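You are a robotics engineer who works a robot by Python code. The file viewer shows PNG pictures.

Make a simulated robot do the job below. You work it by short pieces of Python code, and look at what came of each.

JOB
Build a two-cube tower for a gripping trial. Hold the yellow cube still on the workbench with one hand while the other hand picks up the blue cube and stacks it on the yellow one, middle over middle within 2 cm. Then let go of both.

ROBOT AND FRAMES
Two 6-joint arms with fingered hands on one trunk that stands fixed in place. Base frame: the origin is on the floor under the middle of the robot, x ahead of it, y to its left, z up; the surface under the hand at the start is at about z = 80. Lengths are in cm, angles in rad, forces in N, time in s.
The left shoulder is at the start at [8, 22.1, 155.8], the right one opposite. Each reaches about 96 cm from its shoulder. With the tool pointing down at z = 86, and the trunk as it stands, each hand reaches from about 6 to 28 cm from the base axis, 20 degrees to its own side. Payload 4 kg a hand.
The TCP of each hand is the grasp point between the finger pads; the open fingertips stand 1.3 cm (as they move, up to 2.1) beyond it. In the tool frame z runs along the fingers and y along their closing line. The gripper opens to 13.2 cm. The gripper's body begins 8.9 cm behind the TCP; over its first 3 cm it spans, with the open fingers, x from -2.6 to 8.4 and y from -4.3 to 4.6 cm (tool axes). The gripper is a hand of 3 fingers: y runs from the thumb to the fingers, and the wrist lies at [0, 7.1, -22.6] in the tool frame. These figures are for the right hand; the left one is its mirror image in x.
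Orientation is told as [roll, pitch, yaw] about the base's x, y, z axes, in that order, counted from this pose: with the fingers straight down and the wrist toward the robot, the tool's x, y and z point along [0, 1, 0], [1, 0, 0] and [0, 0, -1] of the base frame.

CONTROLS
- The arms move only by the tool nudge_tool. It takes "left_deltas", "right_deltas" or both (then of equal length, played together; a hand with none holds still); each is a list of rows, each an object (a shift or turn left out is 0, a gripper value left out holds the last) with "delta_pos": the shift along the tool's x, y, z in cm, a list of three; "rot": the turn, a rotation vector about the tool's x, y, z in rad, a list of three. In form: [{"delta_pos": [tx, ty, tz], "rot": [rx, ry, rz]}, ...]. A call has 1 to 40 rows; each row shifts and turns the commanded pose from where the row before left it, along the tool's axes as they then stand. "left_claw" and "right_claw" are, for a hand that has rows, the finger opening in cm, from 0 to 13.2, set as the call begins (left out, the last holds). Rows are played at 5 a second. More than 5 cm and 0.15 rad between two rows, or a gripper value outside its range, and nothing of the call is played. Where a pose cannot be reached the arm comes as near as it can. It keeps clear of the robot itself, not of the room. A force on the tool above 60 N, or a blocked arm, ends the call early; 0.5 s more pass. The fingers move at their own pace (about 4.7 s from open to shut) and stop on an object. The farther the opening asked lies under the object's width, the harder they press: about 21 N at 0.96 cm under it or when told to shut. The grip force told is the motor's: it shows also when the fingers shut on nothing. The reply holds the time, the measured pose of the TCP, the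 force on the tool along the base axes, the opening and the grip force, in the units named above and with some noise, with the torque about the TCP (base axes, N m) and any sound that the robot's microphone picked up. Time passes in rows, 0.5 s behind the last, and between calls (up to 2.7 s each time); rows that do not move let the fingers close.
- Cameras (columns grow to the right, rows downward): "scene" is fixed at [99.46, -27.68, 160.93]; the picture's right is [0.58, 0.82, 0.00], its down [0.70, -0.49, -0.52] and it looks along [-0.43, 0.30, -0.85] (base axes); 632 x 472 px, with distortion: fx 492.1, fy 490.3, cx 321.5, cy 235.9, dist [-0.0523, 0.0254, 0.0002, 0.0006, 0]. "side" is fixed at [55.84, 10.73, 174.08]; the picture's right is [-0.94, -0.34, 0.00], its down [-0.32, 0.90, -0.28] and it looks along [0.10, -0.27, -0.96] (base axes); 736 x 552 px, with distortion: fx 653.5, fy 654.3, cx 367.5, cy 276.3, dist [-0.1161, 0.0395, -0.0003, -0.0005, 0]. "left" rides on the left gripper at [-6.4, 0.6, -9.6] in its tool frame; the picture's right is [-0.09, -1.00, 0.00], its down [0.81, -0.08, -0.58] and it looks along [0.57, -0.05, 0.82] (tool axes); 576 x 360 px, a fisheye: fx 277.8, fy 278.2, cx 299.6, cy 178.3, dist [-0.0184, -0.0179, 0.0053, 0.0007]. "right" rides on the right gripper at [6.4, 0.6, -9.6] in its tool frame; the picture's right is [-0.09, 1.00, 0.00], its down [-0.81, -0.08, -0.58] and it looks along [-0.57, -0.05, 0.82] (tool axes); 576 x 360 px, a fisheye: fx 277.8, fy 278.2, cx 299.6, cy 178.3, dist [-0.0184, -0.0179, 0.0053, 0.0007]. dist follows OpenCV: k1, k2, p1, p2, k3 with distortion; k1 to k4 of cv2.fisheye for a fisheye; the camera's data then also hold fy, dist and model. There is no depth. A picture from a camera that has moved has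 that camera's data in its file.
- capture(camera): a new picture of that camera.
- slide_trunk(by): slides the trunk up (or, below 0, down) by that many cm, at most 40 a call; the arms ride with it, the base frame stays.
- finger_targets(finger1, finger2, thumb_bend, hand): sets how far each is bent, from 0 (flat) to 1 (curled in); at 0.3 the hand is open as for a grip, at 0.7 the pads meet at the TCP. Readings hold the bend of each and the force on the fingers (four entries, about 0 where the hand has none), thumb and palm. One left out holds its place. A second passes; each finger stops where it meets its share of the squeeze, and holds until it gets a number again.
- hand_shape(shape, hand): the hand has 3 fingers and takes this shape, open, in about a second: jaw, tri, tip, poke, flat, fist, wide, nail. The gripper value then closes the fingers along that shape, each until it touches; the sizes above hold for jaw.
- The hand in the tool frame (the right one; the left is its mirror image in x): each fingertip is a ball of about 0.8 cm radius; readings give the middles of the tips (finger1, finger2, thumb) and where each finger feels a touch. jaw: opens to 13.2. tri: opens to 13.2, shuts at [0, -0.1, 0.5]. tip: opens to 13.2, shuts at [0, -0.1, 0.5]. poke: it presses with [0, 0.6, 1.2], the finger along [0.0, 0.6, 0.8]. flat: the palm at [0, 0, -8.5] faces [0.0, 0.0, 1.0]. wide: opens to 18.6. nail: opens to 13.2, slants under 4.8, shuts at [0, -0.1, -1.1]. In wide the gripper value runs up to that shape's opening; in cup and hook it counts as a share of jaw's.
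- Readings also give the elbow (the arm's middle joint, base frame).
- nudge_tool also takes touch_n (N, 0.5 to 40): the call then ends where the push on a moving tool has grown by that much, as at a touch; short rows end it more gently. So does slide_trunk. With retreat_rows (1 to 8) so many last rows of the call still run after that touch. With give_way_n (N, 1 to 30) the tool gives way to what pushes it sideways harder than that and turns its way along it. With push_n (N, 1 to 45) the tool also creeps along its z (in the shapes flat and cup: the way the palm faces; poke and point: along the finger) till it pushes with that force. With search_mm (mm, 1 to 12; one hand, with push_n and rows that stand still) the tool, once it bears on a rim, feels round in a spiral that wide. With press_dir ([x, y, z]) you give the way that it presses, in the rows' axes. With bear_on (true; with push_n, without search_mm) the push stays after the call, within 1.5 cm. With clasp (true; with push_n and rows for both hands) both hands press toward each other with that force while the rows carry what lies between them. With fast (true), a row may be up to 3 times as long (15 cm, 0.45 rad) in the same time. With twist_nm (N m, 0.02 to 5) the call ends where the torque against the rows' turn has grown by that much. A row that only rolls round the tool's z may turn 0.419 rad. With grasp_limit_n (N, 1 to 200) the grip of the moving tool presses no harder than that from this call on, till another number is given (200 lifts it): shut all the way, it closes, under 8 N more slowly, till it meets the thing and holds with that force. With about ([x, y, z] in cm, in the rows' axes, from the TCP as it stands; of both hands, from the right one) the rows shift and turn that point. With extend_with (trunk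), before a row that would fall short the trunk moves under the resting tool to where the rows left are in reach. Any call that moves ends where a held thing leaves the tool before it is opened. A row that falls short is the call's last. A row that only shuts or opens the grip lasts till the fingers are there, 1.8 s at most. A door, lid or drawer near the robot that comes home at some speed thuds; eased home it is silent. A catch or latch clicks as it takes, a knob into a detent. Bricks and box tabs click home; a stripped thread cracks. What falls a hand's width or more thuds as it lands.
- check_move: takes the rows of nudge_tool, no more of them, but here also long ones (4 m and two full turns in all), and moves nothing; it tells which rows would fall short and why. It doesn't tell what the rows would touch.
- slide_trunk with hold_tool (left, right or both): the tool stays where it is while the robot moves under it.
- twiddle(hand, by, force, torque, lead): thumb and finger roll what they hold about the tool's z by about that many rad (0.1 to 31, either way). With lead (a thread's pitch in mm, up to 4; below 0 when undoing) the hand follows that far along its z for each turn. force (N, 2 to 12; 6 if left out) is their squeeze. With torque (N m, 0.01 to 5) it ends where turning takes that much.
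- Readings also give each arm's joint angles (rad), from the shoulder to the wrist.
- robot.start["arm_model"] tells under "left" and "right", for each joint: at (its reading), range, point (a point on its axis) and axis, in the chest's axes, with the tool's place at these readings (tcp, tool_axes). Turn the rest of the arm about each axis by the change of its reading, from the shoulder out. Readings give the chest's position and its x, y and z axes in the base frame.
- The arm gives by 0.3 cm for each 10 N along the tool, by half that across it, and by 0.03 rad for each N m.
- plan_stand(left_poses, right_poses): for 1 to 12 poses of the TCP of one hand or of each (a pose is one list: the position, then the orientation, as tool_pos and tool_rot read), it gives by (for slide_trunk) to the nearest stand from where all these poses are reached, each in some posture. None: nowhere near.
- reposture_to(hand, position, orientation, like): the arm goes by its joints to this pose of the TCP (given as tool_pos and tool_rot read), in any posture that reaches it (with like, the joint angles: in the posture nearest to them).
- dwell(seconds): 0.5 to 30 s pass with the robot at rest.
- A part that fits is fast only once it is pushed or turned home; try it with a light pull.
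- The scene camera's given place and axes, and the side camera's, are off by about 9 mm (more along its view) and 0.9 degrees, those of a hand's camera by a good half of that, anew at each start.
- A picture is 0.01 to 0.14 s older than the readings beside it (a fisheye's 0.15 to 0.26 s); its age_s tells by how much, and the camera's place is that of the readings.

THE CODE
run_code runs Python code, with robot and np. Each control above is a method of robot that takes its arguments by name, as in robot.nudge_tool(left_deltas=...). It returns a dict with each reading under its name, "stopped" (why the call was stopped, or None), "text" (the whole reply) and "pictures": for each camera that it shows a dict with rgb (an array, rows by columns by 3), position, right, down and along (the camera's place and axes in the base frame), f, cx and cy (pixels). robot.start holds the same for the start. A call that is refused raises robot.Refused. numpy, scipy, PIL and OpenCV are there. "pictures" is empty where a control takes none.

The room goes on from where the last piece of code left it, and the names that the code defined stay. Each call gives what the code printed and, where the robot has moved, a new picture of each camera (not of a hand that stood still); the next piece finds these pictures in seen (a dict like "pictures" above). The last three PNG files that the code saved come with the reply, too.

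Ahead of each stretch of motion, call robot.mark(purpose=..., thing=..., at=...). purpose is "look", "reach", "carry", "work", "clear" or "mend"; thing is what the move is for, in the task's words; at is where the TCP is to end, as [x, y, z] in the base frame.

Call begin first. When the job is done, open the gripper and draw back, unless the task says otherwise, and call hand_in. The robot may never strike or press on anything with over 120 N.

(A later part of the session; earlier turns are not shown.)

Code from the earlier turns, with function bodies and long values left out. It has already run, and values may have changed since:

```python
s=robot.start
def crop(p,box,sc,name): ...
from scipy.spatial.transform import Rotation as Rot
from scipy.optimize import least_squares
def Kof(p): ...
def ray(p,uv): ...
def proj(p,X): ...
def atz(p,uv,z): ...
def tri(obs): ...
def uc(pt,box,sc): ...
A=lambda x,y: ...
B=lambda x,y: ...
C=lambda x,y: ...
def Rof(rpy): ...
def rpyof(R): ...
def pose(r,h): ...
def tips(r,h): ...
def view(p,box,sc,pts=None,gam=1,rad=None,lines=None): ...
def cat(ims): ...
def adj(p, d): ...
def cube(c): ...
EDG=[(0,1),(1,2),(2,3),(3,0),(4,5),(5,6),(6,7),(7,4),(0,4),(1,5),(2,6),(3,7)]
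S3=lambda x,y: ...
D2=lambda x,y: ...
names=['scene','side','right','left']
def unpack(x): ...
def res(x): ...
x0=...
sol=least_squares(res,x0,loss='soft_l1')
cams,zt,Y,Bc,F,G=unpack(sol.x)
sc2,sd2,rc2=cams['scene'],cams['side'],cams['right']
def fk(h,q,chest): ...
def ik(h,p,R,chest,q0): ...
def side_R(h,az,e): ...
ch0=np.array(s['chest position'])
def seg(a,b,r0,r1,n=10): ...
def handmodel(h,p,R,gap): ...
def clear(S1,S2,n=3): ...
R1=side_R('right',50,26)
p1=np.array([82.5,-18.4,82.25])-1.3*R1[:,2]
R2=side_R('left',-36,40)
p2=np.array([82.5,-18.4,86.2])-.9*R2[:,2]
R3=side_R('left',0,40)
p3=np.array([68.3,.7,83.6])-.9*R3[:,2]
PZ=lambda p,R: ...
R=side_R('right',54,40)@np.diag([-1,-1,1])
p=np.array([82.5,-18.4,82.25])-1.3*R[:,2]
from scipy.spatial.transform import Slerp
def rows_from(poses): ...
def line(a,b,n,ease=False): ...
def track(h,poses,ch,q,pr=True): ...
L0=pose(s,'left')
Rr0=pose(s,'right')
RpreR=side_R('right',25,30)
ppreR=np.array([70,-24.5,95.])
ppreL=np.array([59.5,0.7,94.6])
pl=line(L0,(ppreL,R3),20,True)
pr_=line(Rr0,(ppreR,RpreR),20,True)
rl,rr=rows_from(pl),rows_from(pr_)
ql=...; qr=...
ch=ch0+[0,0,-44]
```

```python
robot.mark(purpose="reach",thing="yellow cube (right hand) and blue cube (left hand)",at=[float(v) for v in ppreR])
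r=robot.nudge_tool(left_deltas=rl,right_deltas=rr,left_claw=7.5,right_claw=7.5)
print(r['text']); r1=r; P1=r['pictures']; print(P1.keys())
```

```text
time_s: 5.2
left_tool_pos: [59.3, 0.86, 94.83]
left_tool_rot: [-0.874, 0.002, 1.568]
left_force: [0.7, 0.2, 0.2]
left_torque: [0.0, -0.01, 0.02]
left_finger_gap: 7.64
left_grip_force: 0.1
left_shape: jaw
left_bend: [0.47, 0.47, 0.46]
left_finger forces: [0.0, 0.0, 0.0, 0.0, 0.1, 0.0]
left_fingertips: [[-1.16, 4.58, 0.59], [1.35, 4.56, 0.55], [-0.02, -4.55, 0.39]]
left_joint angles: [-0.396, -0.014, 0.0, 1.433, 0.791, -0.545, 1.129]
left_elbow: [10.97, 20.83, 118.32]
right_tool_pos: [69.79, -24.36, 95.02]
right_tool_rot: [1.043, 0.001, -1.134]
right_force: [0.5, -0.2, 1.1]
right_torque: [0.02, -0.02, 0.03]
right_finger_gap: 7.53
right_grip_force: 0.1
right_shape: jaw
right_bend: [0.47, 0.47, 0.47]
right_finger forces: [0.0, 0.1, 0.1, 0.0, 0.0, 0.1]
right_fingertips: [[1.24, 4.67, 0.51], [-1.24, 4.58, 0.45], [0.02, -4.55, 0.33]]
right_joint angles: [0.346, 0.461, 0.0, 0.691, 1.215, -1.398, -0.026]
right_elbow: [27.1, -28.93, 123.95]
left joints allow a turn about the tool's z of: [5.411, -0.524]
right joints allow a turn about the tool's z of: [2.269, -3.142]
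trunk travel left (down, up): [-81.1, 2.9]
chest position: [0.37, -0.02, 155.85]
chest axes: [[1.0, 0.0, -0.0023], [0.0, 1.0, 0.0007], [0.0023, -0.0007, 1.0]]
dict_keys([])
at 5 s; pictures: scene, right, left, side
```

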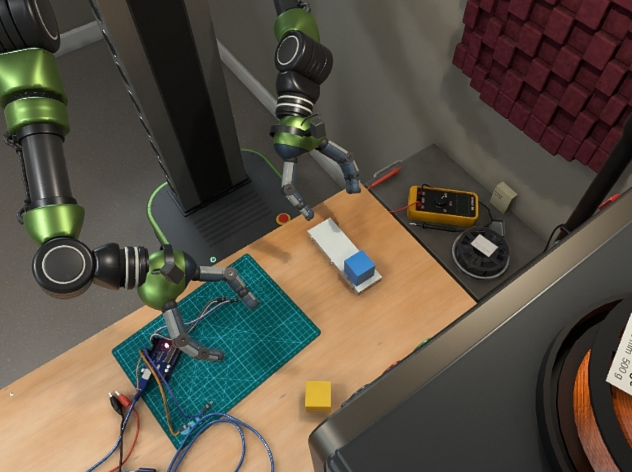

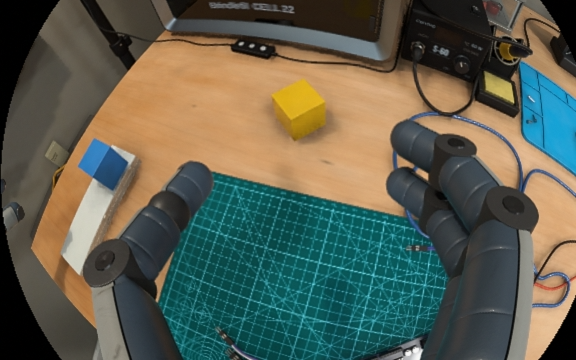

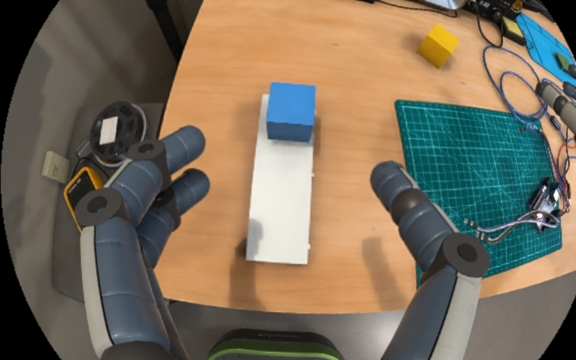

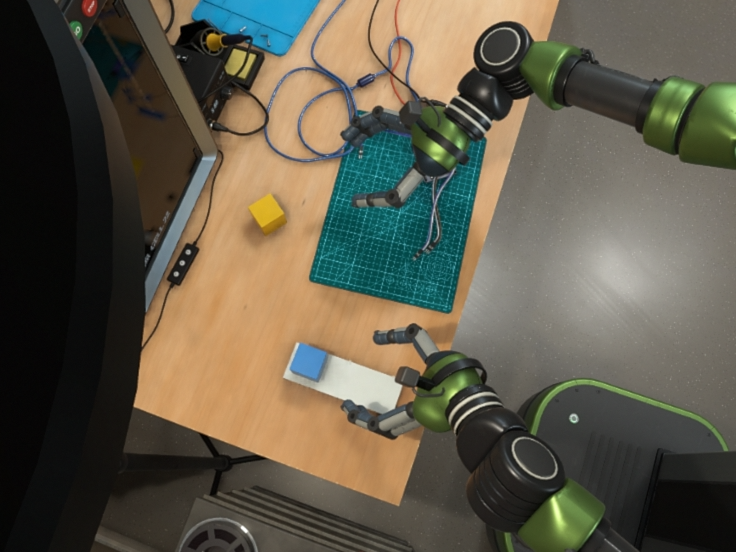

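```python
P1=dict(seen)
robot.mark(purpose="reach",thing="yellow cube (right hand) and blue cube (left hand)",at=[70.0,-24.5,91.0])
r=robot.slide_trunk(by=-40,hold_tool='both'); print(r['text'])
if r['stopped'] is None and r['chest position'][2]<117 and min(r['left_tool_pos'][2],r['right_tool_pos'][2])>93:
    r=robot.slide_trunk(by=-4); print(r['text'])
r2=r
```

```text
time_s: 11.7
left_tool_pos: [59.31, 0.82, 94.81]
left_tool_rot: [-0.874, 0.002, 1.568]
left_force: [0.6, -0.7, 0.7]
left_torque: [0.0, 0.02, 0.01]
left_finger_gap: 7.64
left_grip_force: 0.1
left_shape: jaw
left_bend: [0.47, 0.47, 0.46]
left_finger forces: [0.0, 0.0, 0.0, 0.1, 0.0, 0.1]
left_fingertips: [[-1.16, 4.58, 0.59], [1.35, 4.56, 0.55], [-0.02, -4.55, 0.39]]
left_joint angles: [-0.398, 0.339, 0.0, 2.278, 0.375, -1.597, 1.852]
left_elbow: [22.72, 15.92, 82.03]
right_tool_pos: [69.91, -24.37, 95.22]
right_tool_rot: [1.046, 0.003, -1.134]
right_force: [0.2, 0.5, 0.7]
right_torque: [-0.02, 0.0, 0.0]
right_finger_gap: 7.53
right_grip_force: 0.0
right_shape: jaw
right_bend: [0.47, 0.47, 0.47]
right_finger forces: [0.1, 0.1, 0.0, 0.1, 0.0, 0.1]
right_fingertips: [[1.24, 4.67, 0.51], [-1.24, 4.58, 0.45], [0.02, -4.55, 0.33]]
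right_joint angles: [0.347, 0.539, 0.0, 1.798, 1.269, -1.827, 1.087]
right_elbow: [29.08, -29.81, 85.6]
trunk travel left (down, up): [-41.1, 42.9]
chest position: [0.25, -0.14, 115.91]
chest axes: [[1.0, 0.0, -0.0029], [0.0, 1.0, 0.0009], [0.0029, -0.0009, 1.0]]
time_s: 12.7
left_tool_pos: [59.18, 0.78, 90.72]
left_tool_rot: [-0.874, 0.0, 1.568]
left_force: [-0.2, 0.6, -0.2]
left_torque: [0.03, 0.03, 0.02]
left_finger_gap: 7.64
left_grip_force: 0.0
left_shape: jaw
left_bend: [0.47, 0.47, 0.46]
left_finger forces: [0.0, 0.0, 0.0, 0.1, 0.0, 0.0]
left_fingertips: [[-1.16, 4.58, 0.59], [1.35, 4.56, 0.55], [-0.02, -4.55, 0.39]]
left_joint angles: [-0.398, 0.34, 0.0, 2.278, 0.375, -1.599, 1.854]
left_elbow: [22.81, 15.88, 77.69]
right_tool_pos: [69.84, -24.49, 91.19]
right_tool_rot: [1.046, 0.003, -1.134]
right_force: [0.4, 0.5, -0.5]
right_torque: [0.0, -0.01, 0.0]
right_finger_gap: 7.53
right_grip_force: 0.0
right_shape: jaw
right_bend: [0.47, 0.47, 0.47]
right_finger forces: [0.0, 0.1, 0.0, 0.0, 0.1, 0.1]
right_fingertips: [[1.24, 4.67, 0.51], [-1.24, 4.58, 0.45], [0.02, -4.55, 0.33]]
right_joint angles: [0.347, 0.541, 0.0, 1.801, 1.271, -1.827, 1.091]
right_elbow: [29.14, -29.94, 81.94]
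trunk travel left (down, up): [-37.1, 46.9]
chest position: [0.38, -0.12, 111.73]
chest axes: [[1.0, 0.0, -0.0029], [0.0, 1.0, 0.0009], [0.0029, -0.0009, 1.0]]
at 13 s; pictures: scene, right, left, side
```

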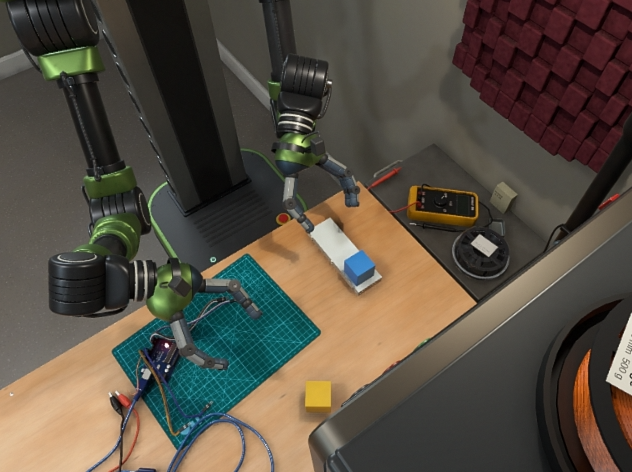

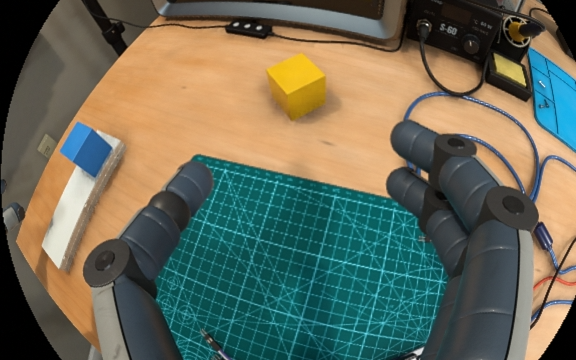

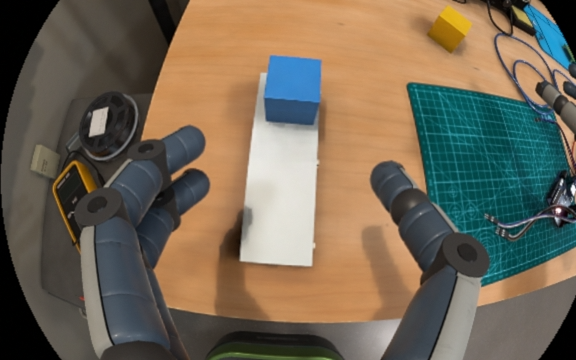

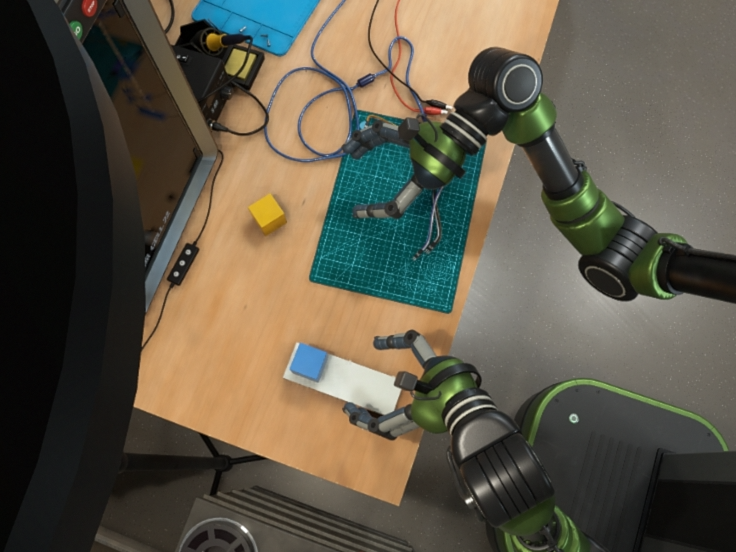

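```python
P2=dict(seen)
def edges(c): v=cube(c); return [(v[a],v[b]) for a,b in EDG]
BX={('r',1,'Y'):(262,70),('r',2,'Y'):(260,48),('r',1,'B'):(68,125),('r',2,'B'):(52,112),('l',1,'Y'):(402,10),('l',2,'Y'):(412,0),('l',1,'B'):(254,74),('l',2,'B'):(254,52)}
def tile(h,i,c):
    b=BX[(h,i,c)]; p={1:P1,2:P2}[i]['right' if h=='r' else 'left']
    return view(p,(b[0],b[1],b[0]+78,b[1]+78),6)
cat([tile('r',1,'Y'),tile('r',2,'Y'),tile('r',1,'B')]).save('a.png')
cat([tile('l',1,'B'),tile('l',2,'B'),tile('r',2,'B')]).save('b.png')
cat([tile('l',1,'Y'),tile('l',2,'Y'),view(P2['right'],(30,110,140,280),4)]).save('c.png')
```

```text
at 13 s; pictures: a.png, b.png, c.png
```

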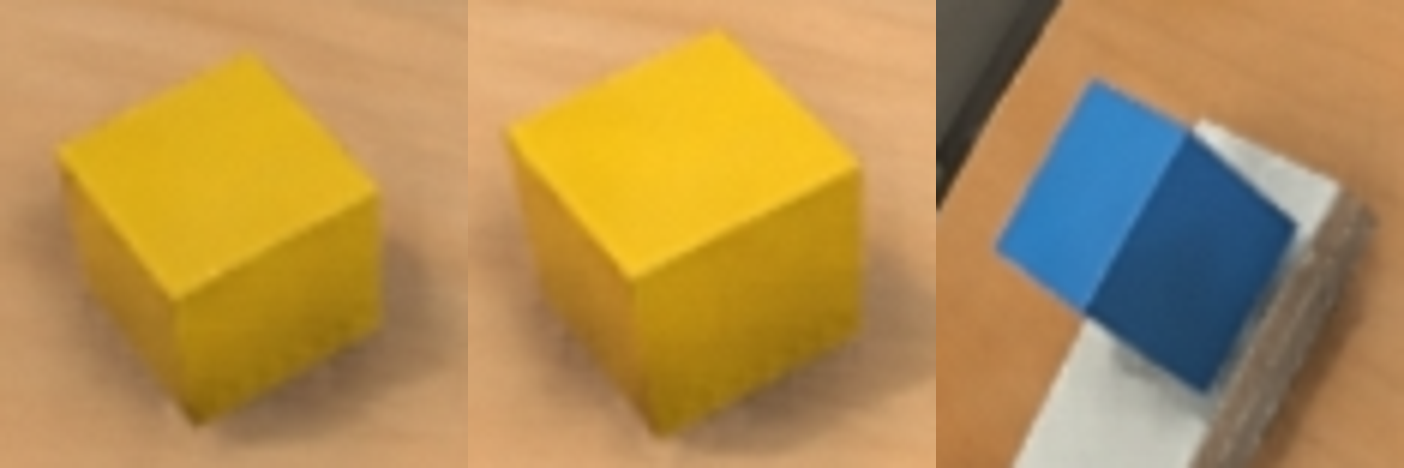

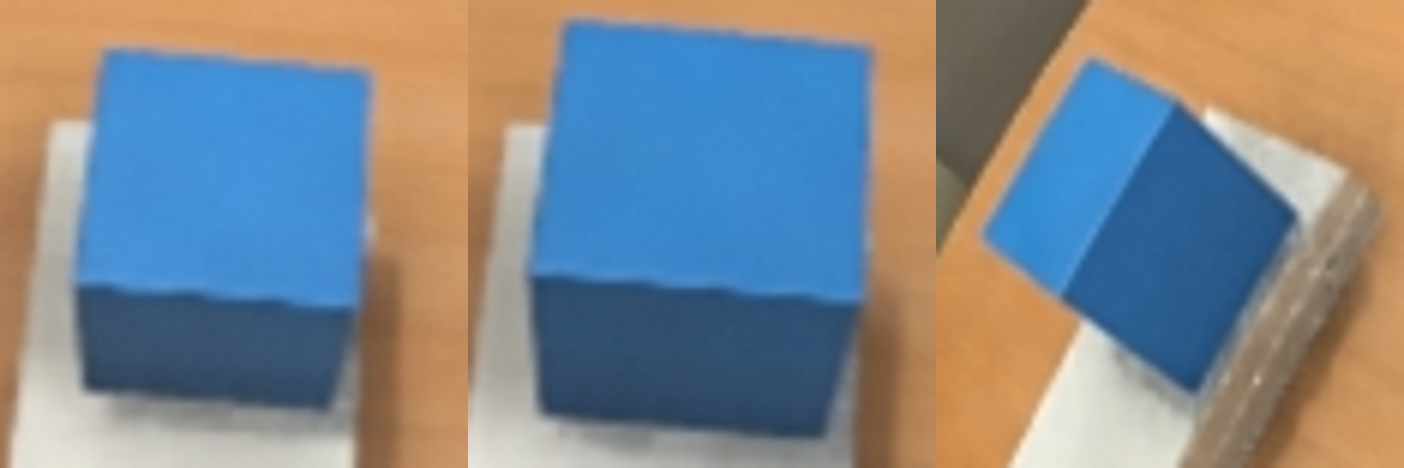

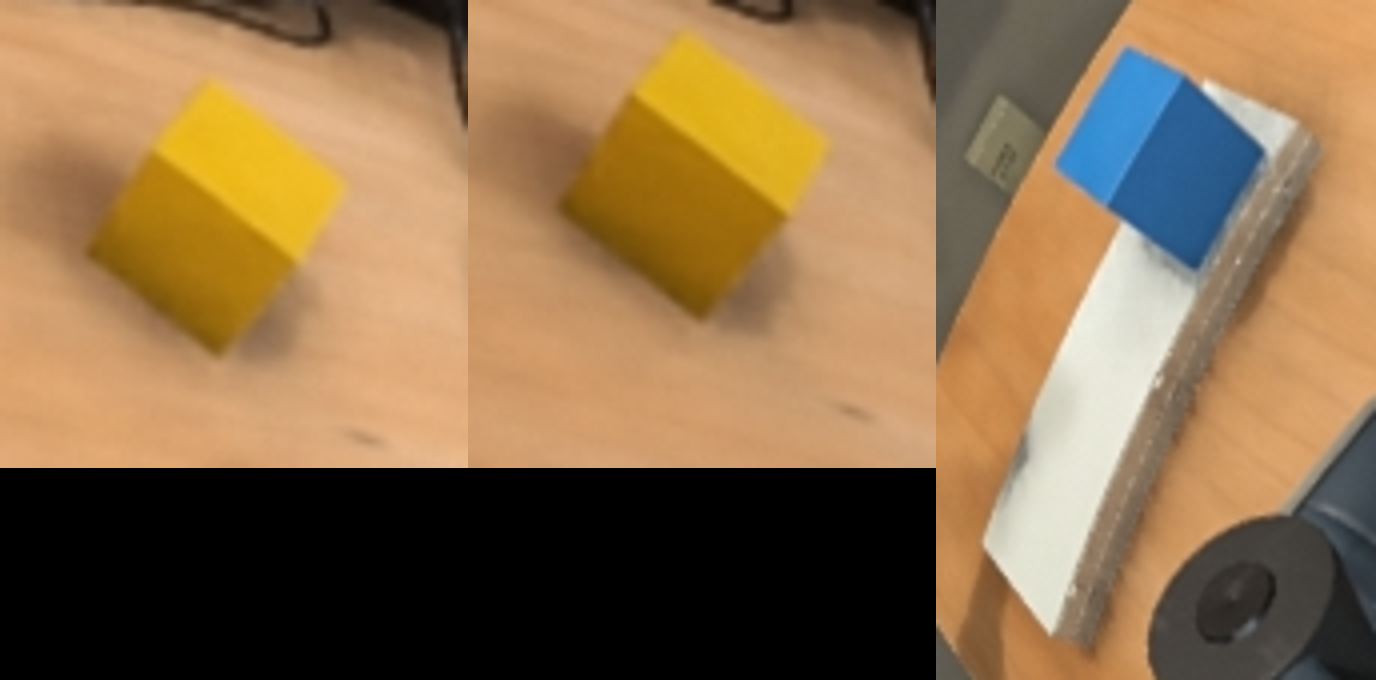

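```python
extra=[]  # (camname, picture, cube, corner, uv)
views=[]
def addobs(n,pic,c,box,off,d,scl=6):
    if not any(pic is v for v in views): views.append(pic)
    vi=[i for i,v in enumerate(views) if v is pic][0]
    for k,(x,y) in d.items(): extra.append((n,vi,c,k,uc((x-off,y),box,scl)))
addobs('right',P1['right'],'Y',BX['r',1,'Y'],0,{0:(250,52),1:(55,153),2:(176,300),3:(381,189),6:(199,430),7:(379,325)})
addobs('right',P2['right'],'Y',BX['r',2,'Y'],468,{0:(719,29),1:(504,131),2:(636,280),3:(862,165),6:(659,440),7:(860,328)})
addobs('right',P1['right'],'B',BX['r',1,'B'],936,{0:(1095,75),1:(995,247),2:(1087,315),3:(1190,129),7:(1299,224),6:(1207,397)})
addobs('left',P1['left'],'B',BX['l',1,'B'],0,{0:(104,47),3:(372,71),2:(358,309),1:(76,284),5:(84,389),6:(331,411)})
addobs('left',P2['left'],'B',BX['l',2,'B'],468,{0:(565,19),3:(874,46),2:(863,303),1:(529,273),5:(541,413),6:(825,438)})
addobs('right',P2['right'],'B',BX['r',2,'B'],936,{0:(1090,55),1:(982,237),2:(1061,297),3:(1176,99),7:(1299,214),6:(1194,396)})
addobs('left',P1['left'],'Y',BX['l',1,'Y'],0,{0:(210,77),1:(153,150),2:(297,263),3:(348,186),5:(85,251),6:(220,359)})
addobs('left',P2['left'],'Y',BX['l',2,'Y'],468,{0:(685,30),1:(635,92),2:(788,217),3:(832,145),5:(557,207),6:(703,323)})
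# fingertip middles in the hand pictures
htip=[('right',P2['right'],tips(r2,'right'),[(407.5,137),(402.5,182),(197,177)]),('left',P2['left'],tips(r2,'left'),[(189,142),(195,184),(386.5,177)])]
n0=len(x0)
def res2(x):
    r=list(res(x[:n0])); cams,zt,Y,Bc,F,G=unpack(x[:n0]); cs={'Y':cube(Y),'B':cube(Bc)}
    J=x[n0:].reshape(-1,6); r+=list((J/np.array([.08]*3+[.002]*3)).ravel()); cache={}
    for n,vi,c,k,u in extra:
        i=names.index(n)
        if vi not in cache: cache[vi]=adj(views[vi],x[6*i:6*i+6]+J[vi])
        r+=list((proj(cache[vi],cs[c][k])[0]-u)/.5)
    for n,pic,Tt,us in htip:
        i=names.index(n); r+=list(((proj(adj(pic,x[6*i:6*i+6]),Tt)-us)/3).ravel())
    return np.array(r)
sol2=least_squares(res2,np.r_[sol.x,np.zeros(6*len(views))],loss='soft_l1')
cams,zt,Y,Bc,F,G=unpack(sol2.x[:n0]); dcam={n:sol2.x[6*i:6*i+6] for i,n in enumerate(names)}
print(dcam); print(zt,np.array(Y),Bc); print(G[2:]); print(np.round(sol2.fun[len(sol.fun):],1))
print(np.sqrt(np.diag(np.linalg.inv(sol2.jac.T@sol2.jac)))[24:34])
```

```text
{'scene': array([-0.301, -0.182, -1.389,  0.012, -0.012,  0.011]), 'side': array([-0.271,  0.003, -0.804, -0.006,  0.002,  0.003]), 'right': array([ 0.133, -0.398,  0.658, -0.003,  0.002,  0.   ]), 'left': array([ 0.334, -0.27 , -0.198, -0.013,  0.006,  0.   ])}
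79.81144648998537 [ 82.436 -18.239  79.811  -0.623   3.936] [68.141  0.889 81.367 -0.006  3.946]
[[54.79   3.971 81.164]
 [54.808 -1.488 81.038]
 [71.302  3.894 81.362]
 [71.299 -1.516 81.222]]
[ 1.  -0.3  0.3 -0.   1.1  0.2 -0.4 -1.1 -2.   0.4 -0.3 -0.1  0.3 -0.3
  1.  -0.3 -0.3 -0.2 -0.4 -0.  -0.8 -0.   0.1 -0.1  0.3  0.4  0.6 -0.7
 -0.3 -0.4 -0.4  0.1 -0.2 -0.1  0.5  0.6 -0.1  0.3 -0.1 -0.2 -1.4 -1.
 -0.2 -0.6  0.7  0.   1.2  1.  -0.2  1.3  0.3  0.3 -0.8 -1.   0.  -0.4
  0.9  0.5  0.1 -0.4  0.7  0.5 -0.4  0.1  0.6 -0.7  0.  -0.3  0.2  0.4
 -0.5 -0.3  0.7 -0.3 -0.7 -0.3  0.1 -0.7  0.1 -0.2 -0.1  1.3 -0.6  0.8
 -0.3  0.7 -0.4 -0.2 -0.7 -0.1  0.3  0.   0.3 -0.2  0.3  0.  -0.1  0.6
  0.2 -0.5  0.7 -0.1 -0.8 -0.4 -0.4  1.  -0.5  0.2  0.3 -0.2 -0.3  0.1
  1.1 -0.7 -0.2 -0.8  0.2  1.  -0.   0.3  1.2 -0.6  0.2  1.3 -1.3  1.1
 -0.1 -0.9  0.1  0.3  0.2  0.4]
[0.14  0.109 0.063 0.005 0.021 0.071 0.071 0.149 0.005 0.023]
at 13 s; pictures: none, as the robot has not moved
```

```python
def handmodel(h,p,R,gap):
    yt=gap/2+.8; S={}
    for nm,x,sg in(('f1',1.22,1),('f2',-1.22,1),('th',0,-1)):
        k=[x,sg*5.8,-5.3]; k2=[x,sg*(yt*.55+5.8*.45+.2),-2.1]
        S[nm]=np.vstack([seg([x,sg*yt,.5],k2,.82,.95),seg(k2,k,.95,1.2),seg(k,[x,sg*2.8,-9],1.2,1.3)])
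    S['palm']=np.vstack([seg([0,-1.9,-11.2],[0,1.9,-11.2],2.9,2.9),seg([0,0,-13],[0,7.1,-22.6],3.8,4.5)])
    S['wrist']=np.array([[0,7.1,-22.6,6.5]])
    S['cam']=np.vstack([seg([2.5,.6,-11],[7,.6,-10.6],.8,.8),[[7,.6,-10.3,1.8]]])
    for k in S:
        a=S[k].copy()
        if h=='left': a[:,0]*=-1
        a[:,:3]=a[:,:3]@R.T+p; S[k]=a
    return S
def cubeclear(S,c):
    a=np.vstack(list(S.values())); x,y,z,an,w=c
    l=(a[:,:3]-[x,y,z+w/2])@Rot.from_euler('z',an).as_matrix()
    return round(float((np.linalg.norm(np.maximum(abs(l)-w/2,0),axis=1)-a[:,3]).min()),2)
def low(S): a=np.vstack(list(S.values())); return round(float((a[:,2]-a[:,3]).min()),2)
from math import comb
def bez(pts,Ra,Rb,n,r0=0,r1=1):
    t=np.linspace(0,1,n+1); t=t*t*(3-2*t); pts=np.array(pts,float); m=len(pts)-1
    Pp=sum(comb(m,i)*(t**i*(1-t)**(m-i))[:,None]*pts[i] for i in range(m+1))
    Rs=Slerp([0,1],Rot.from_matrix([Ra,Rb]))(np.clip((t-r0)/(r1-r0),0,1)).as_matrix()
    return list(zip(Pp,Rs))
hz=lambda az:np.array([np.cos(np.radians(az)),np.sin(np.radians(az)),0])
RgR=side_R('right',51,26); pgR=np.array([Y[0],Y[1],82.15])-.3*hz(54.3)-.45*RgR[:,2]
RgL=side_R('left',-0.3,40); pgL=np.array([Bc[0],Bc[1],83.6])-.5*RgL[:,2]
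La,Ra=pose(r2,'left'),pose(r2,'right'); ch=np.array(r2['chest position'])
pr_=bez([Ra[0],pgR-6.5*RgR[:,2]+[0,0,.5],pgR],Ra[1],RgR,18)
pl=bez([La[0],pgL-5*RgL[:,2],pgL],La[1],RgL,18)
track('right',pr_[::2],ch,r2['right_joint angles'])
print([(cubeclear(handmodel('right',p,R,7.5),Y),low(handmodel('right',p,R,7.5))) for p,R in pr_])
print([(cubeclear(handmodel('left',p,R,7.5),Bc),low(handmodel('left',p,R,7.5))) for p,R in pl])
rl,rr=rows_from(pl),rows_from(pr_)
print(robot.check_move(left_deltas=rl,right_deltas=rr)['text'])
RpL=side_R('left',-35.7,40); ppL=np.array([Y[0],Y[1],86.0])-.5*RpL[:,2]
print(clear(handmodel('right',pgR,RgR,3.9),handmodel('left',ppL,RpL,3.9)),clear(handmodel('right',pgR,RgR,7),handmodel('left',ppL,RpL,7)))
print(robot.check_move(left_deltas=rl+rows_from(line(pl[-1],(ppL+[0,0,2.5],RpL),8)+[(ppL,RpL)]),right_deltas=rr+[{}]*9)['text'])
```

```text
0 [ 69.8 -24.5  91.2] [ 0.34  0.55  0.    1.78  1.27 -1.82  1.08] 0.0 elb [ 29. -30.  82.] wr [ 55. -39. 102.]
1 [ 70.4 -24.4  90.8] [ 0.34  0.56  0.    1.74  1.27 -1.82  1.05] 0.0 elb [ 30. -30.  82.] wr [ 56. -39. 102.]
2 [ 71.9 -24.1  89.8] [ 0.34  0.59  0.    1.65  1.28 -1.83  0.98] 0.0 elb [ 30. -30.  83.] wr [ 58. -40. 101.]
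3 [ 73.9 -23.7  88.5] [ 0.33  0.64  0.    1.51  1.29 -1.83  0.87] 0.0 elb [ 32. -30.  84.] wr [ 61. -40.  99.]
4 [ 76.1 -22.9  87. ] [ 0.31  0.7   0.    1.34  1.29 -1.85  0.75] 0.0 elb [ 34. -30.  85.] wr [ 64. -40.  98.]
5 [ 78.1 -22.   85.5] [ 0.3   0.77  0.    1.15  1.28 -1.86  0.61] 0.0 elb [ 35. -31.  88.] wr [ 67. -40.  96.]
6 [ 79.8 -20.9  84.2] [ 0.28  0.86  0.    0.95  1.27 -1.87  0.47] 0.0 elb [ 38. -31.  90.] wr [ 70. -40.  94.]
7 [ 81.  -19.9  83.2] [ 0.26  0.95  0.    0.74  1.24 -1.87  0.33] 0.0 elb [ 39. -31.  93.] wr [ 73. -40.  93.]
8 [ 81.7 -19.1  82.6] [ 0.25  1.04  0.    0.54  1.21 -1.86  0.21] 0.0 elb [ 41. -31.  96.] wr [ 74. -39.  93.]
9 [ 82.  -18.8  82.3] [ 0.25  1.09  0.    0.42  1.2  -1.85  0.14] 0.0 elb [ 42. -31.  98.] wr [ 75. -39.  92.]
[(12.73, 89.05), (12.57, 88.95), (12.1, 88.67), (11.38, 88.24), (10.46, 87.69), (9.39, 87.04), (8.23, 86.33), (7.03, 85.58), (5.83, 84.82), (4.69, 84.08), (3.67, 83.36), (2.83, 82.69), (2.12, 82.08), (1.7, 81.54), (1.66, 81.08), (1.63, 80.71), (1.69, 80.44), (1.72, 80.27), (1.73, 80.21)]
[(7.91, 88.64), (7.81, 88.58), (7.52, 88.4), (7.09, 88.11), (6.52, 87.74), (5.86, 87.3), (5.12, 86.81), (4.35, 86.28), (3.59, 85.72), (2.88, 85.15), (2.3, 84.59), (1.91, 84.05), (1.77, 83.54), (1.76, 83.07), (1.75, 82.66), (1.75, 82.32), (1.76, 82.07), (1.76, 81.9), (1.76, 81.85)]
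every row is in reach
left fingertips at the last pose, as now bent (base frame): [[68.9, 5.6, 84.5], [67.4, 5.6, 82.7], [68.1, -3.6, 83.6]]
right fingertips at the last pose, as now bent (base frame): [[86.2, -20.9, 83.2], [85.5, -21.7, 81.0], [78.7, -15.6, 82.1]]
[(np.float64(1.6), 'th', 'th'), (np.float64(1.7), 'palm', 'th'), (np.float64(2.7), 'f1', 'th')] [(np.float64(1.3), 'th', 'th'), (np.float64(1.4), 'palm', 'th'), (np.float64(2.6), 'f1', 'th')]
every row is in reach
left fingertips at the last pose, as now bent (base frame): [[85.8, -14.9, 86.9], [84.5, -14.0, 85.1], [79.8, -21.9, 86.0]]
right fingertips at the last pose, as now bent (base frame): [[86.2, -20.9, 83.2], [85.5, -21.7, 81.0], [78.7, -15.6, 82.1]]
at 13 s; pictures: scene, side
```

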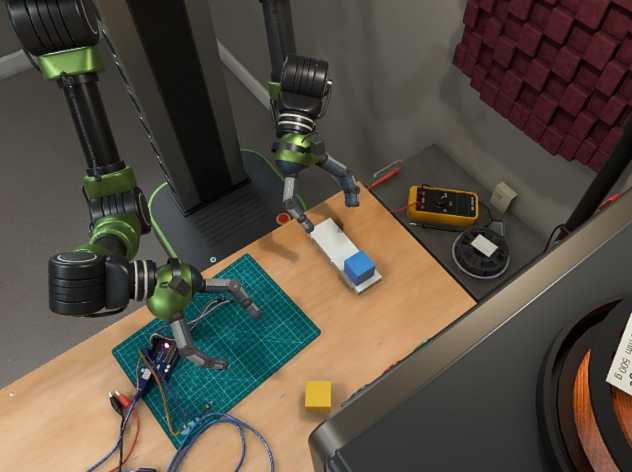

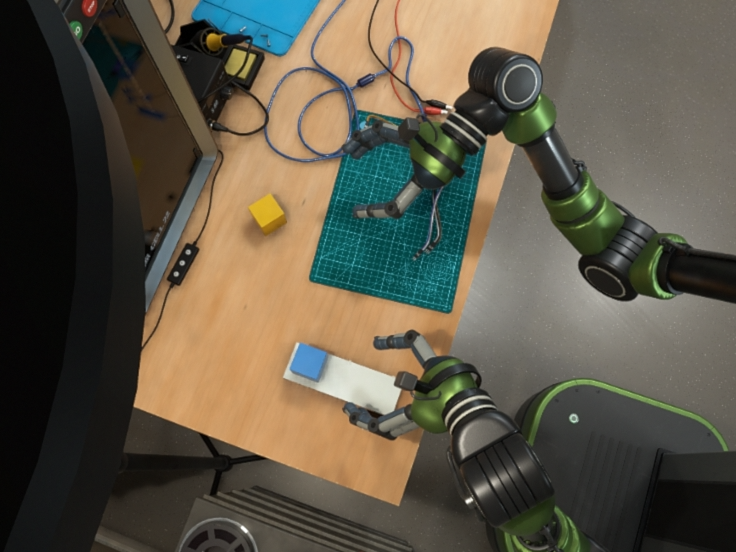

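```python
RgR=side_R('right',50,25); pgR=np.array([Y[0],Y[1],82.25])-.3*hz(54.3)-.45*RgR[:,2]
pr_=bez([Ra[0],pgR-6.5*RgR[:,2]+[0,0,.5],pgR],Ra[1],RgR,18); rr=rows_from(pr_)
robot.mark(purpose="reach",thing="yellow cube (right hand) and blue cube (left hand)",at=[float(v) for v in pgR])
r=robot.nudge_tool(left_deltas=rl,right_deltas=rr); print(r['text']); r3=r
print(pgR,rpyof(RgR),pgL,rpyof(RgL)); print(tips(r,'right'),tips(r,'left'))
```

```text
time_s: 16.6
left_tool_pos: [67.66, 0.9, 83.99]
left_tool_rot: [-0.874, 0.0, 1.568]
left_force: [-0.5, 0.8, 0.0]
left_torque: [0.0, 0.03, 0.02]
left_finger_gap: 7.64
left_grip_force: 0.0
left_shape: jaw
left_bend: [0.47, 0.47, 0.46]
left_finger forces: [0.0, 0.0, 0.0, 0.1, 0.0, 0.1]
left_fingertips: [[-1.16, 4.58, 0.59], [1.35, 4.56, 0.55], [-0.02, -4.55, 0.39]]
left_joint angles: [-0.319, 0.361, 0.0, 1.963, 0.452, -1.349, 1.689]
left_elbow: [23.98, 16.79, 77.9]
right_tool_pos: [82.0, -18.81, 82.35]
right_tool_rot: [1.134, 0.002, -0.696]
right_force: [0.6, 1.1, -0.6]
right_torque: [0.03, 0.01, -0.03]
right_finger_gap: 7.53
right_grip_force: 0.1
right_shape: jaw
right_bend: [0.47, 0.47, 0.47]
right_finger forces: [0.0, 0.0, 0.1, 0.0, 0.0, 0.0]
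right_fingertips: [[1.24, 4.67, 0.51], [-1.24, 4.58, 0.45], [0.02, -4.55, 0.33]]
right_joint angles: [0.25, 1.019, 0.0, 0.571, 1.232, -1.859, 0.206]
right_elbow: [40.88, -30.5, 95.48]
left joints allow a turn about the tool's z of: [1.047, -1.047]
right joints allow a turn about the tool's z of: [2.443, -3.491]
trunk travel left (down, up): [-37.1, 46.9]
chest position: [0.41, -0.03, 111.76]
chest axes: [[1.0, 0.0, -0.0035], [0.0, 1.0, 0.0008], [0.0035, -0.0008, 1.0]]
[ 81.999 -18.795  82.44 ] [ 1.134  0.    -0.698] [67.758  0.891 83.921] [-0.873  0.     1.566]
[[ 86.218 -21.048  83.248]
 [ 85.438 -21.834  81.027]
 [ 78.705 -15.657  82.238]] [[68.87   5.477 84.501]
 [67.228  5.461 82.602]
 [67.959 -3.651 83.755]]
at 17 s; pictures: scene, right, left, side
```

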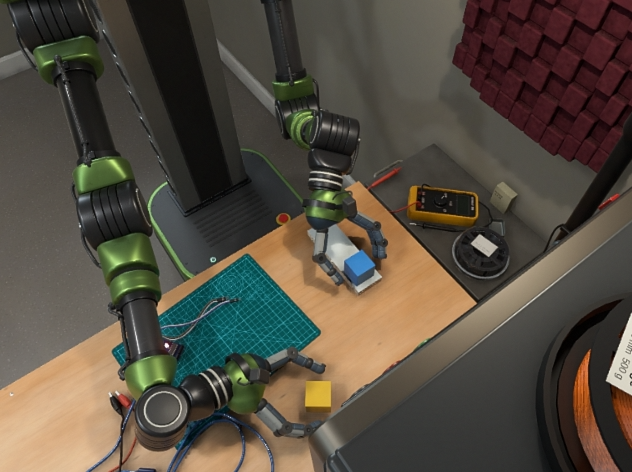

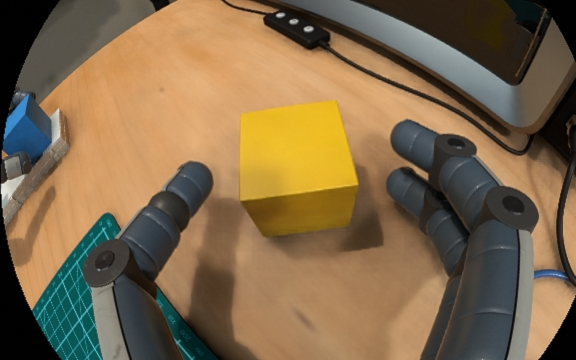

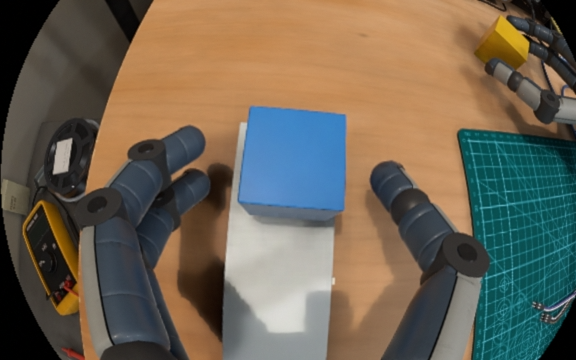

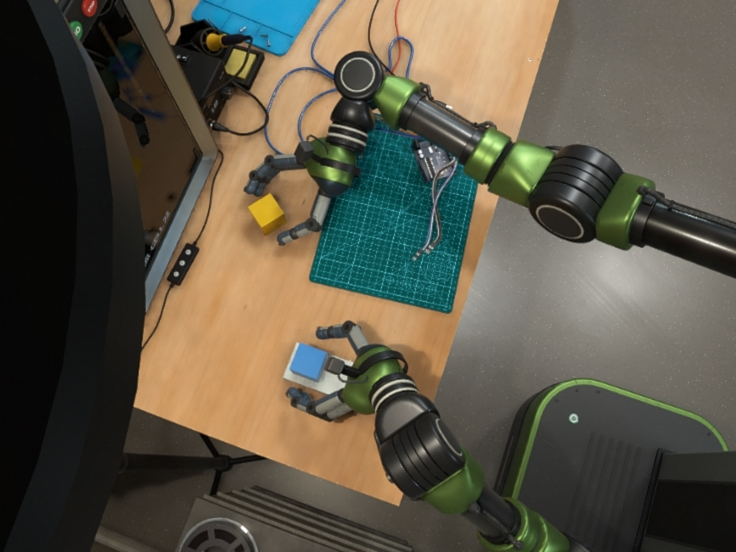

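```python
P3=dict(seen)
cal=lambda PP,n:adj(PP[n],dcam[n])
view(cal(P3,'right'),(170,80,450,260),5,tips(r3,'right'),1,.8,edges(Y)).save('a.png')
view(cal(P3,'left'),(150,80,430,260),5,tips(r3,'left'),1,.8,edges(Bc)).save('b.png')
cat([view(cal(P3,'left'),(466,0,576,110),6,tips(r3,'right'),1,.8,edges(Y)),view(cal(P3,'right'),(0,80,90,190),6,tips(r3,'left'),1,.8,edges(Bc))]).save('c.png')
```

```text
at 17 s; pictures: a.png, b.png, c.png
```

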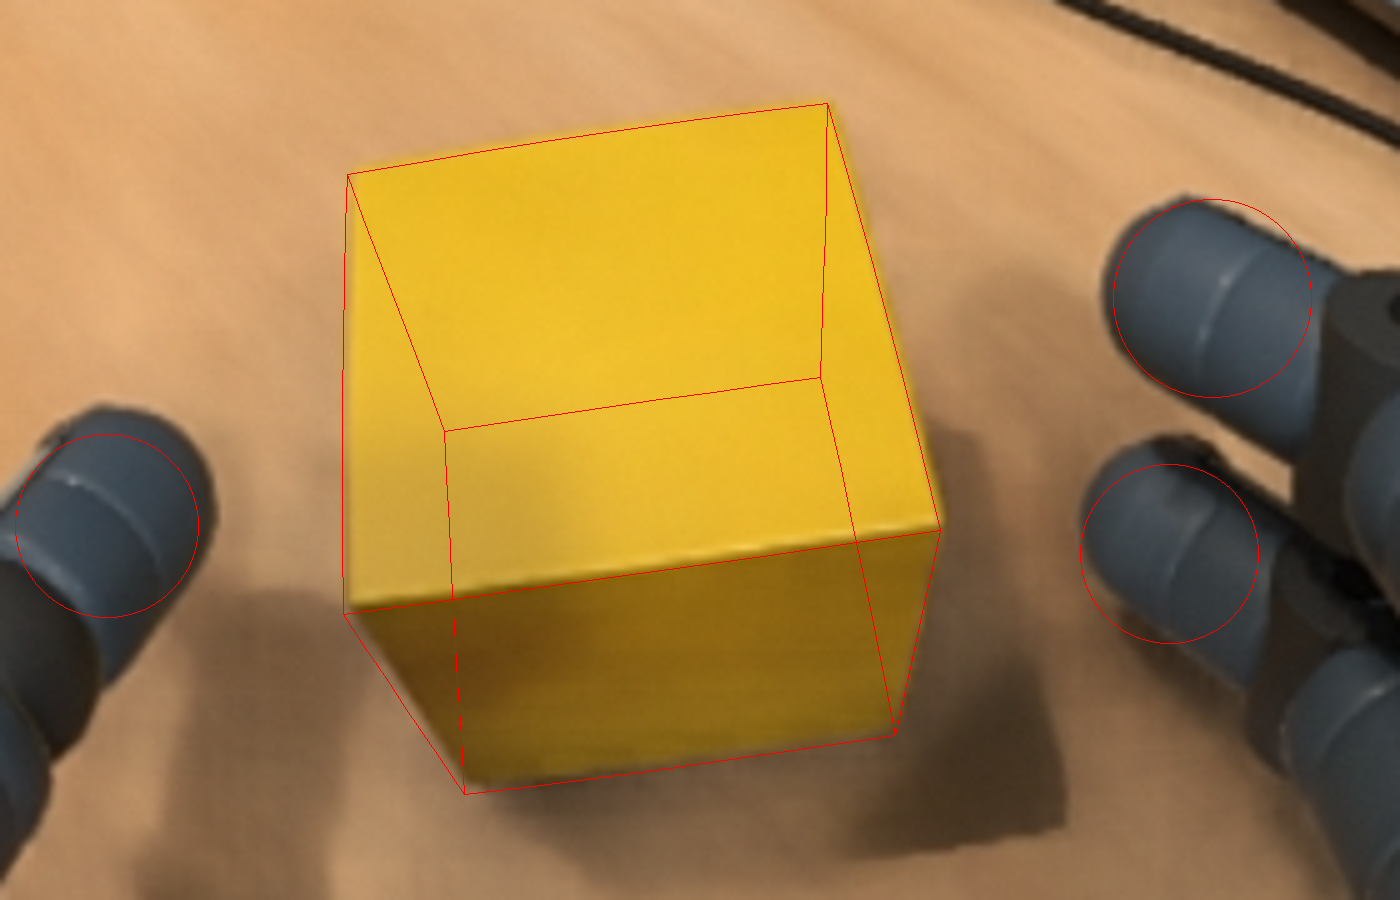

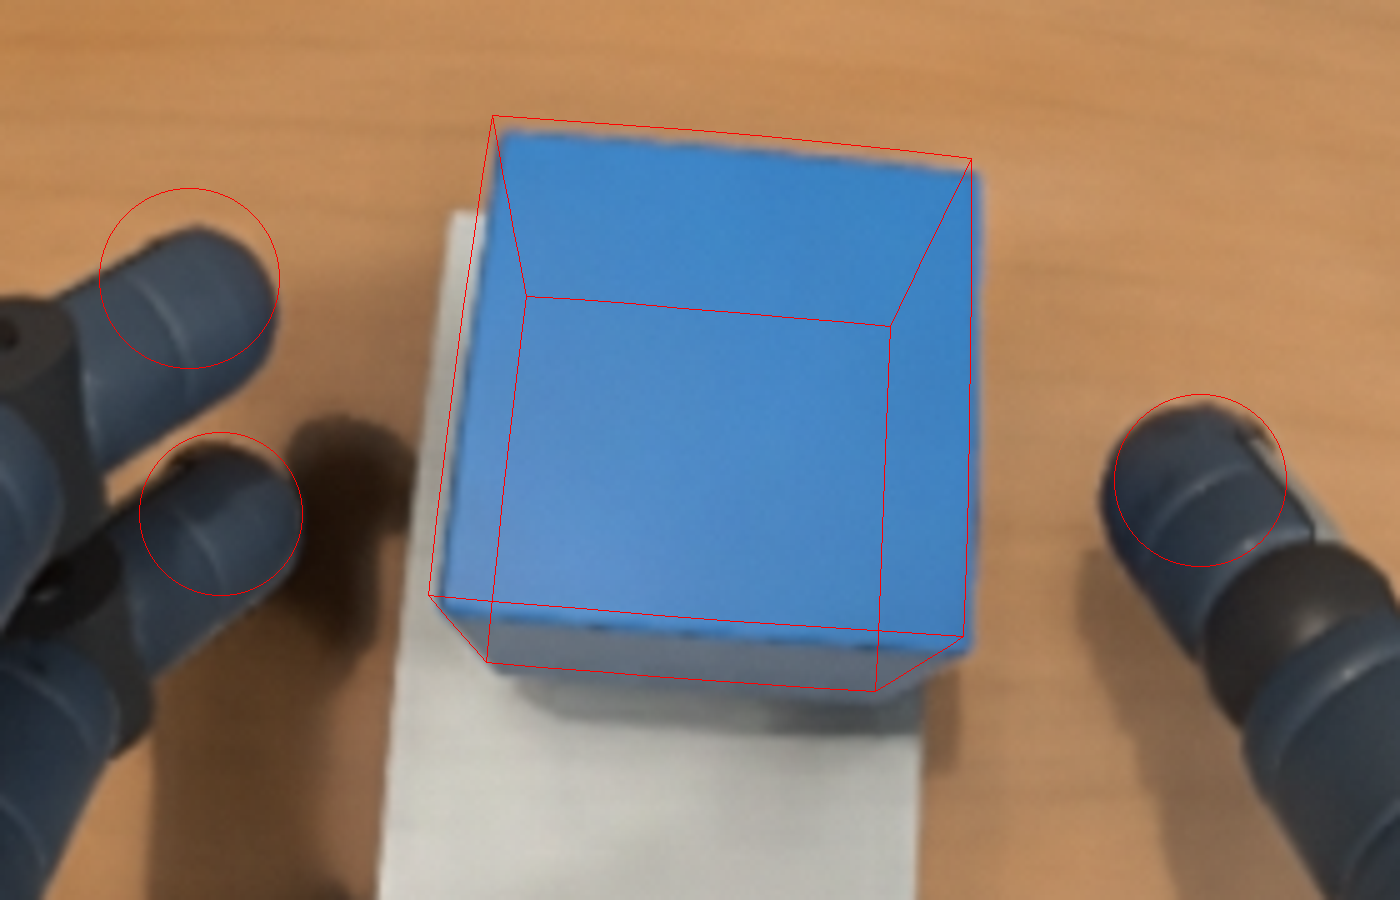

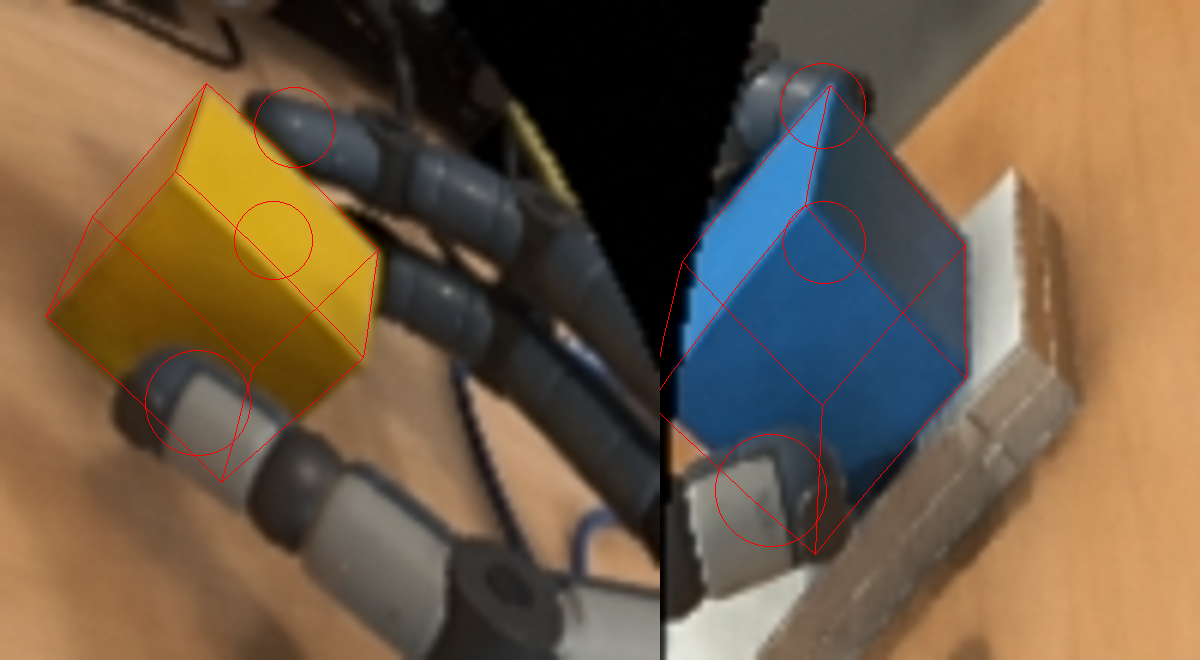

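```python
robot.mark(purpose="reach",thing="yellow cube: grip it and hold it still on the workbench",at=[float(v) for v in pgR])
r=robot.nudge_tool(right_deltas=[{}]*3,right_claw=2.9,grasp_limit_n=12); print(r['text']); r4=r
print(tips(r,'right'))
```

```text
time_s: 18.4
left_tool_pos: [67.65, 0.9, 83.99]
left_tool_rot: [-0.874, 0.0, 1.568]
left_force: [0.7, 0.2, 0.0]
left_mean force: [0.03, -0.01, 0.06]
left_torque: [0.0, 0.01, 0.02]
left_finger_gap: 7.64
left_grip_force: 0.1
left_shape: jaw
left_bend: [0.47, 0.47, 0.46]
left_finger forces: [0.0, 0.0, 0.0, 0.0, 0.0, 0.0]
left_fingertips: [[-1.16, 4.58, 0.59], [1.35, 4.56, 0.55], [-0.02, -4.55, 0.39]]
left_joint angles: [-0.321, 0.361, 0.0, 1.963, 0.452, -1.349, 1.689]
left_elbow: [23.98, 16.79, 77.9]
right_tool_pos: [82.02, -18.83, 82.38]
right_tool_rot: [1.135, 0.001, -0.697]
right_force: [0.3, -0.2, -0.4]
right_mean force: [0.03, -0.29, 0.09]
right_torque: [0.05, -0.03, -0.03]
right_finger_gap: 3.74
right_grip_force: 11.6
right_shape: jaw
right_bend: [0.59, 0.59, 0.59]
right_finger forces: [5.3, 5.3, 0.0, 0.1, 10.5, 0.0]
right_fingertips: [[1.21, 2.59, 0.52], [-1.25, 2.68, 0.57], [0.03, -2.52, 0.27]]
right_touch: [[1.12, 2.1, 0.49], [-1.13, 2.02, 0.4], [0.03, -1.87, 0.38]]
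right_joint angles: [0.25, 1.019, 0.0, 0.571, 1.232, -1.859, 0.208]
right_elbow: [40.88, -30.5, 95.48]
right joints allow a turn about the tool's z of: [2.443, -3.491]
trunk travel left (down, up): [-37.1, 46.9]
chest position: [0.41, -0.03, 111.76]
chest axes: [[1.0, 0.0, -0.0035], [0.0, 1.0, 0.0008], [0.0035, -0.0008, 1.0]]
[[ 84.637 -19.74   83.255]
 [ 84.067 -20.558  81.004]
 [ 80.253 -17.015  82.296]]
at 18 s; pictures: scene, right, side
```

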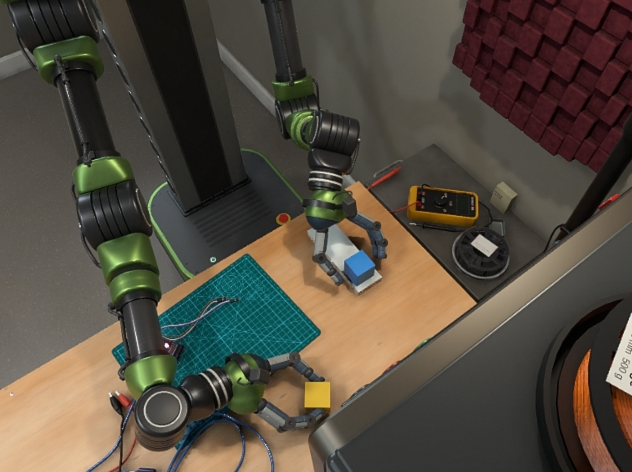

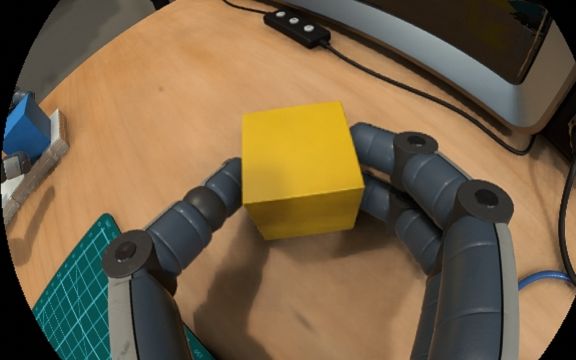

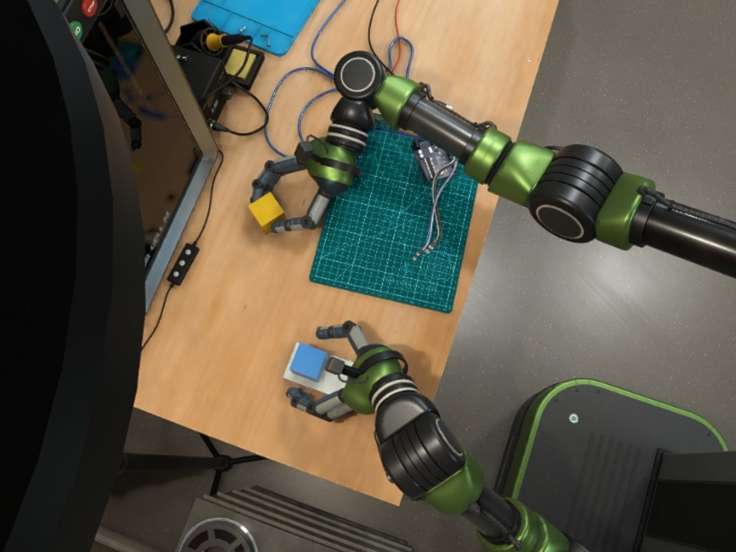

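```python
P4=dict(seen)
robot.mark(purpose="reach",thing="blue cube",at=[float(v) for v in pgL])
r=robot.nudge_tool(left_deltas=[{}]*3,left_claw=2.9,grasp_limit_n=12); print(r['text']); r5=r
print(tips(r,'left'))
```

```text
time_s: 20.2
left_tool_pos: [67.65, 0.9, 83.99]
left_tool_rot: [-0.874, 0.0, 1.568]
left_force: [0.5, -0.7, 0.8]
left_mean force: [0.09, -0.09, 0.3]
left_torque: [-0.04, -0.04, 0.05]
left_finger_gap: 3.72
left_grip_force: 11.8
left_shape: jaw
left_bend: [0.59, 0.59, 0.59]
left_finger forces: [5.4, 6.0, 0.0, 0.0, 11.4, 0.0]
left_fingertips: [[-1.16, 2.67, 0.45], [1.27, 2.68, 0.48], [0.0, -2.58, 0.23]]
left_touch: [[-1.09, 2.15, 0.52], [1.31, 2.19, 0.49], [0.02, -1.91, 0.45]]
left_joint angles: [-0.321, 0.361, 0.0, 1.963, 0.452, -1.349, 1.689]
left_elbow: [23.98, 16.79, 77.9]
right_tool_pos: [82.02, -18.82, 82.37]
right_tool_rot: [1.135, 0.001, -0.697]
right_force: [0.4, 0.5, -0.7]
right_mean force: [0.28, -0.05, -0.05]
right_torque: [-0.04, 0.0, 0.02]
right_finger_gap: 3.74
right_grip_force: 11.7
right_shape: jaw
right_bend: [0.59, 0.59, 0.59]
right_finger forces: [5.3, 5.2, 0.0, 0.0, 10.5, 0.0]
right_fingertips: [[1.21, 2.59, 0.52], [-1.25, 2.68, 0.57], [0.03, -2.52, 0.27]]
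right_touch: [[1.13, 2.15, 0.54], [-1.19, 2.06, 0.39], [0.01, -1.91, 0.39]]
right_joint angles: [0.25, 1.019, 0.0, 0.571, 1.232, -1.859, 0.208]
right_elbow: [40.88, -30.5, 95.48]
left joints allow a turn about the tool's z of: [1.047, -1.047]
trunk travel left (down, up): [-37.1, 46.9]
chest position: [0.41, -0.03, 111.76]
chest axes: [[1.0, 0.0, -0.0034], [0.0, 1.0, 0.0008], [0.0034, -0.0008, 1.0]]
[[68.747  3.567 84.591]
 [67.211  3.581 82.708]
 [67.819 -1.68  83.842]]
at 20 s; pictures: scene, left, side
```

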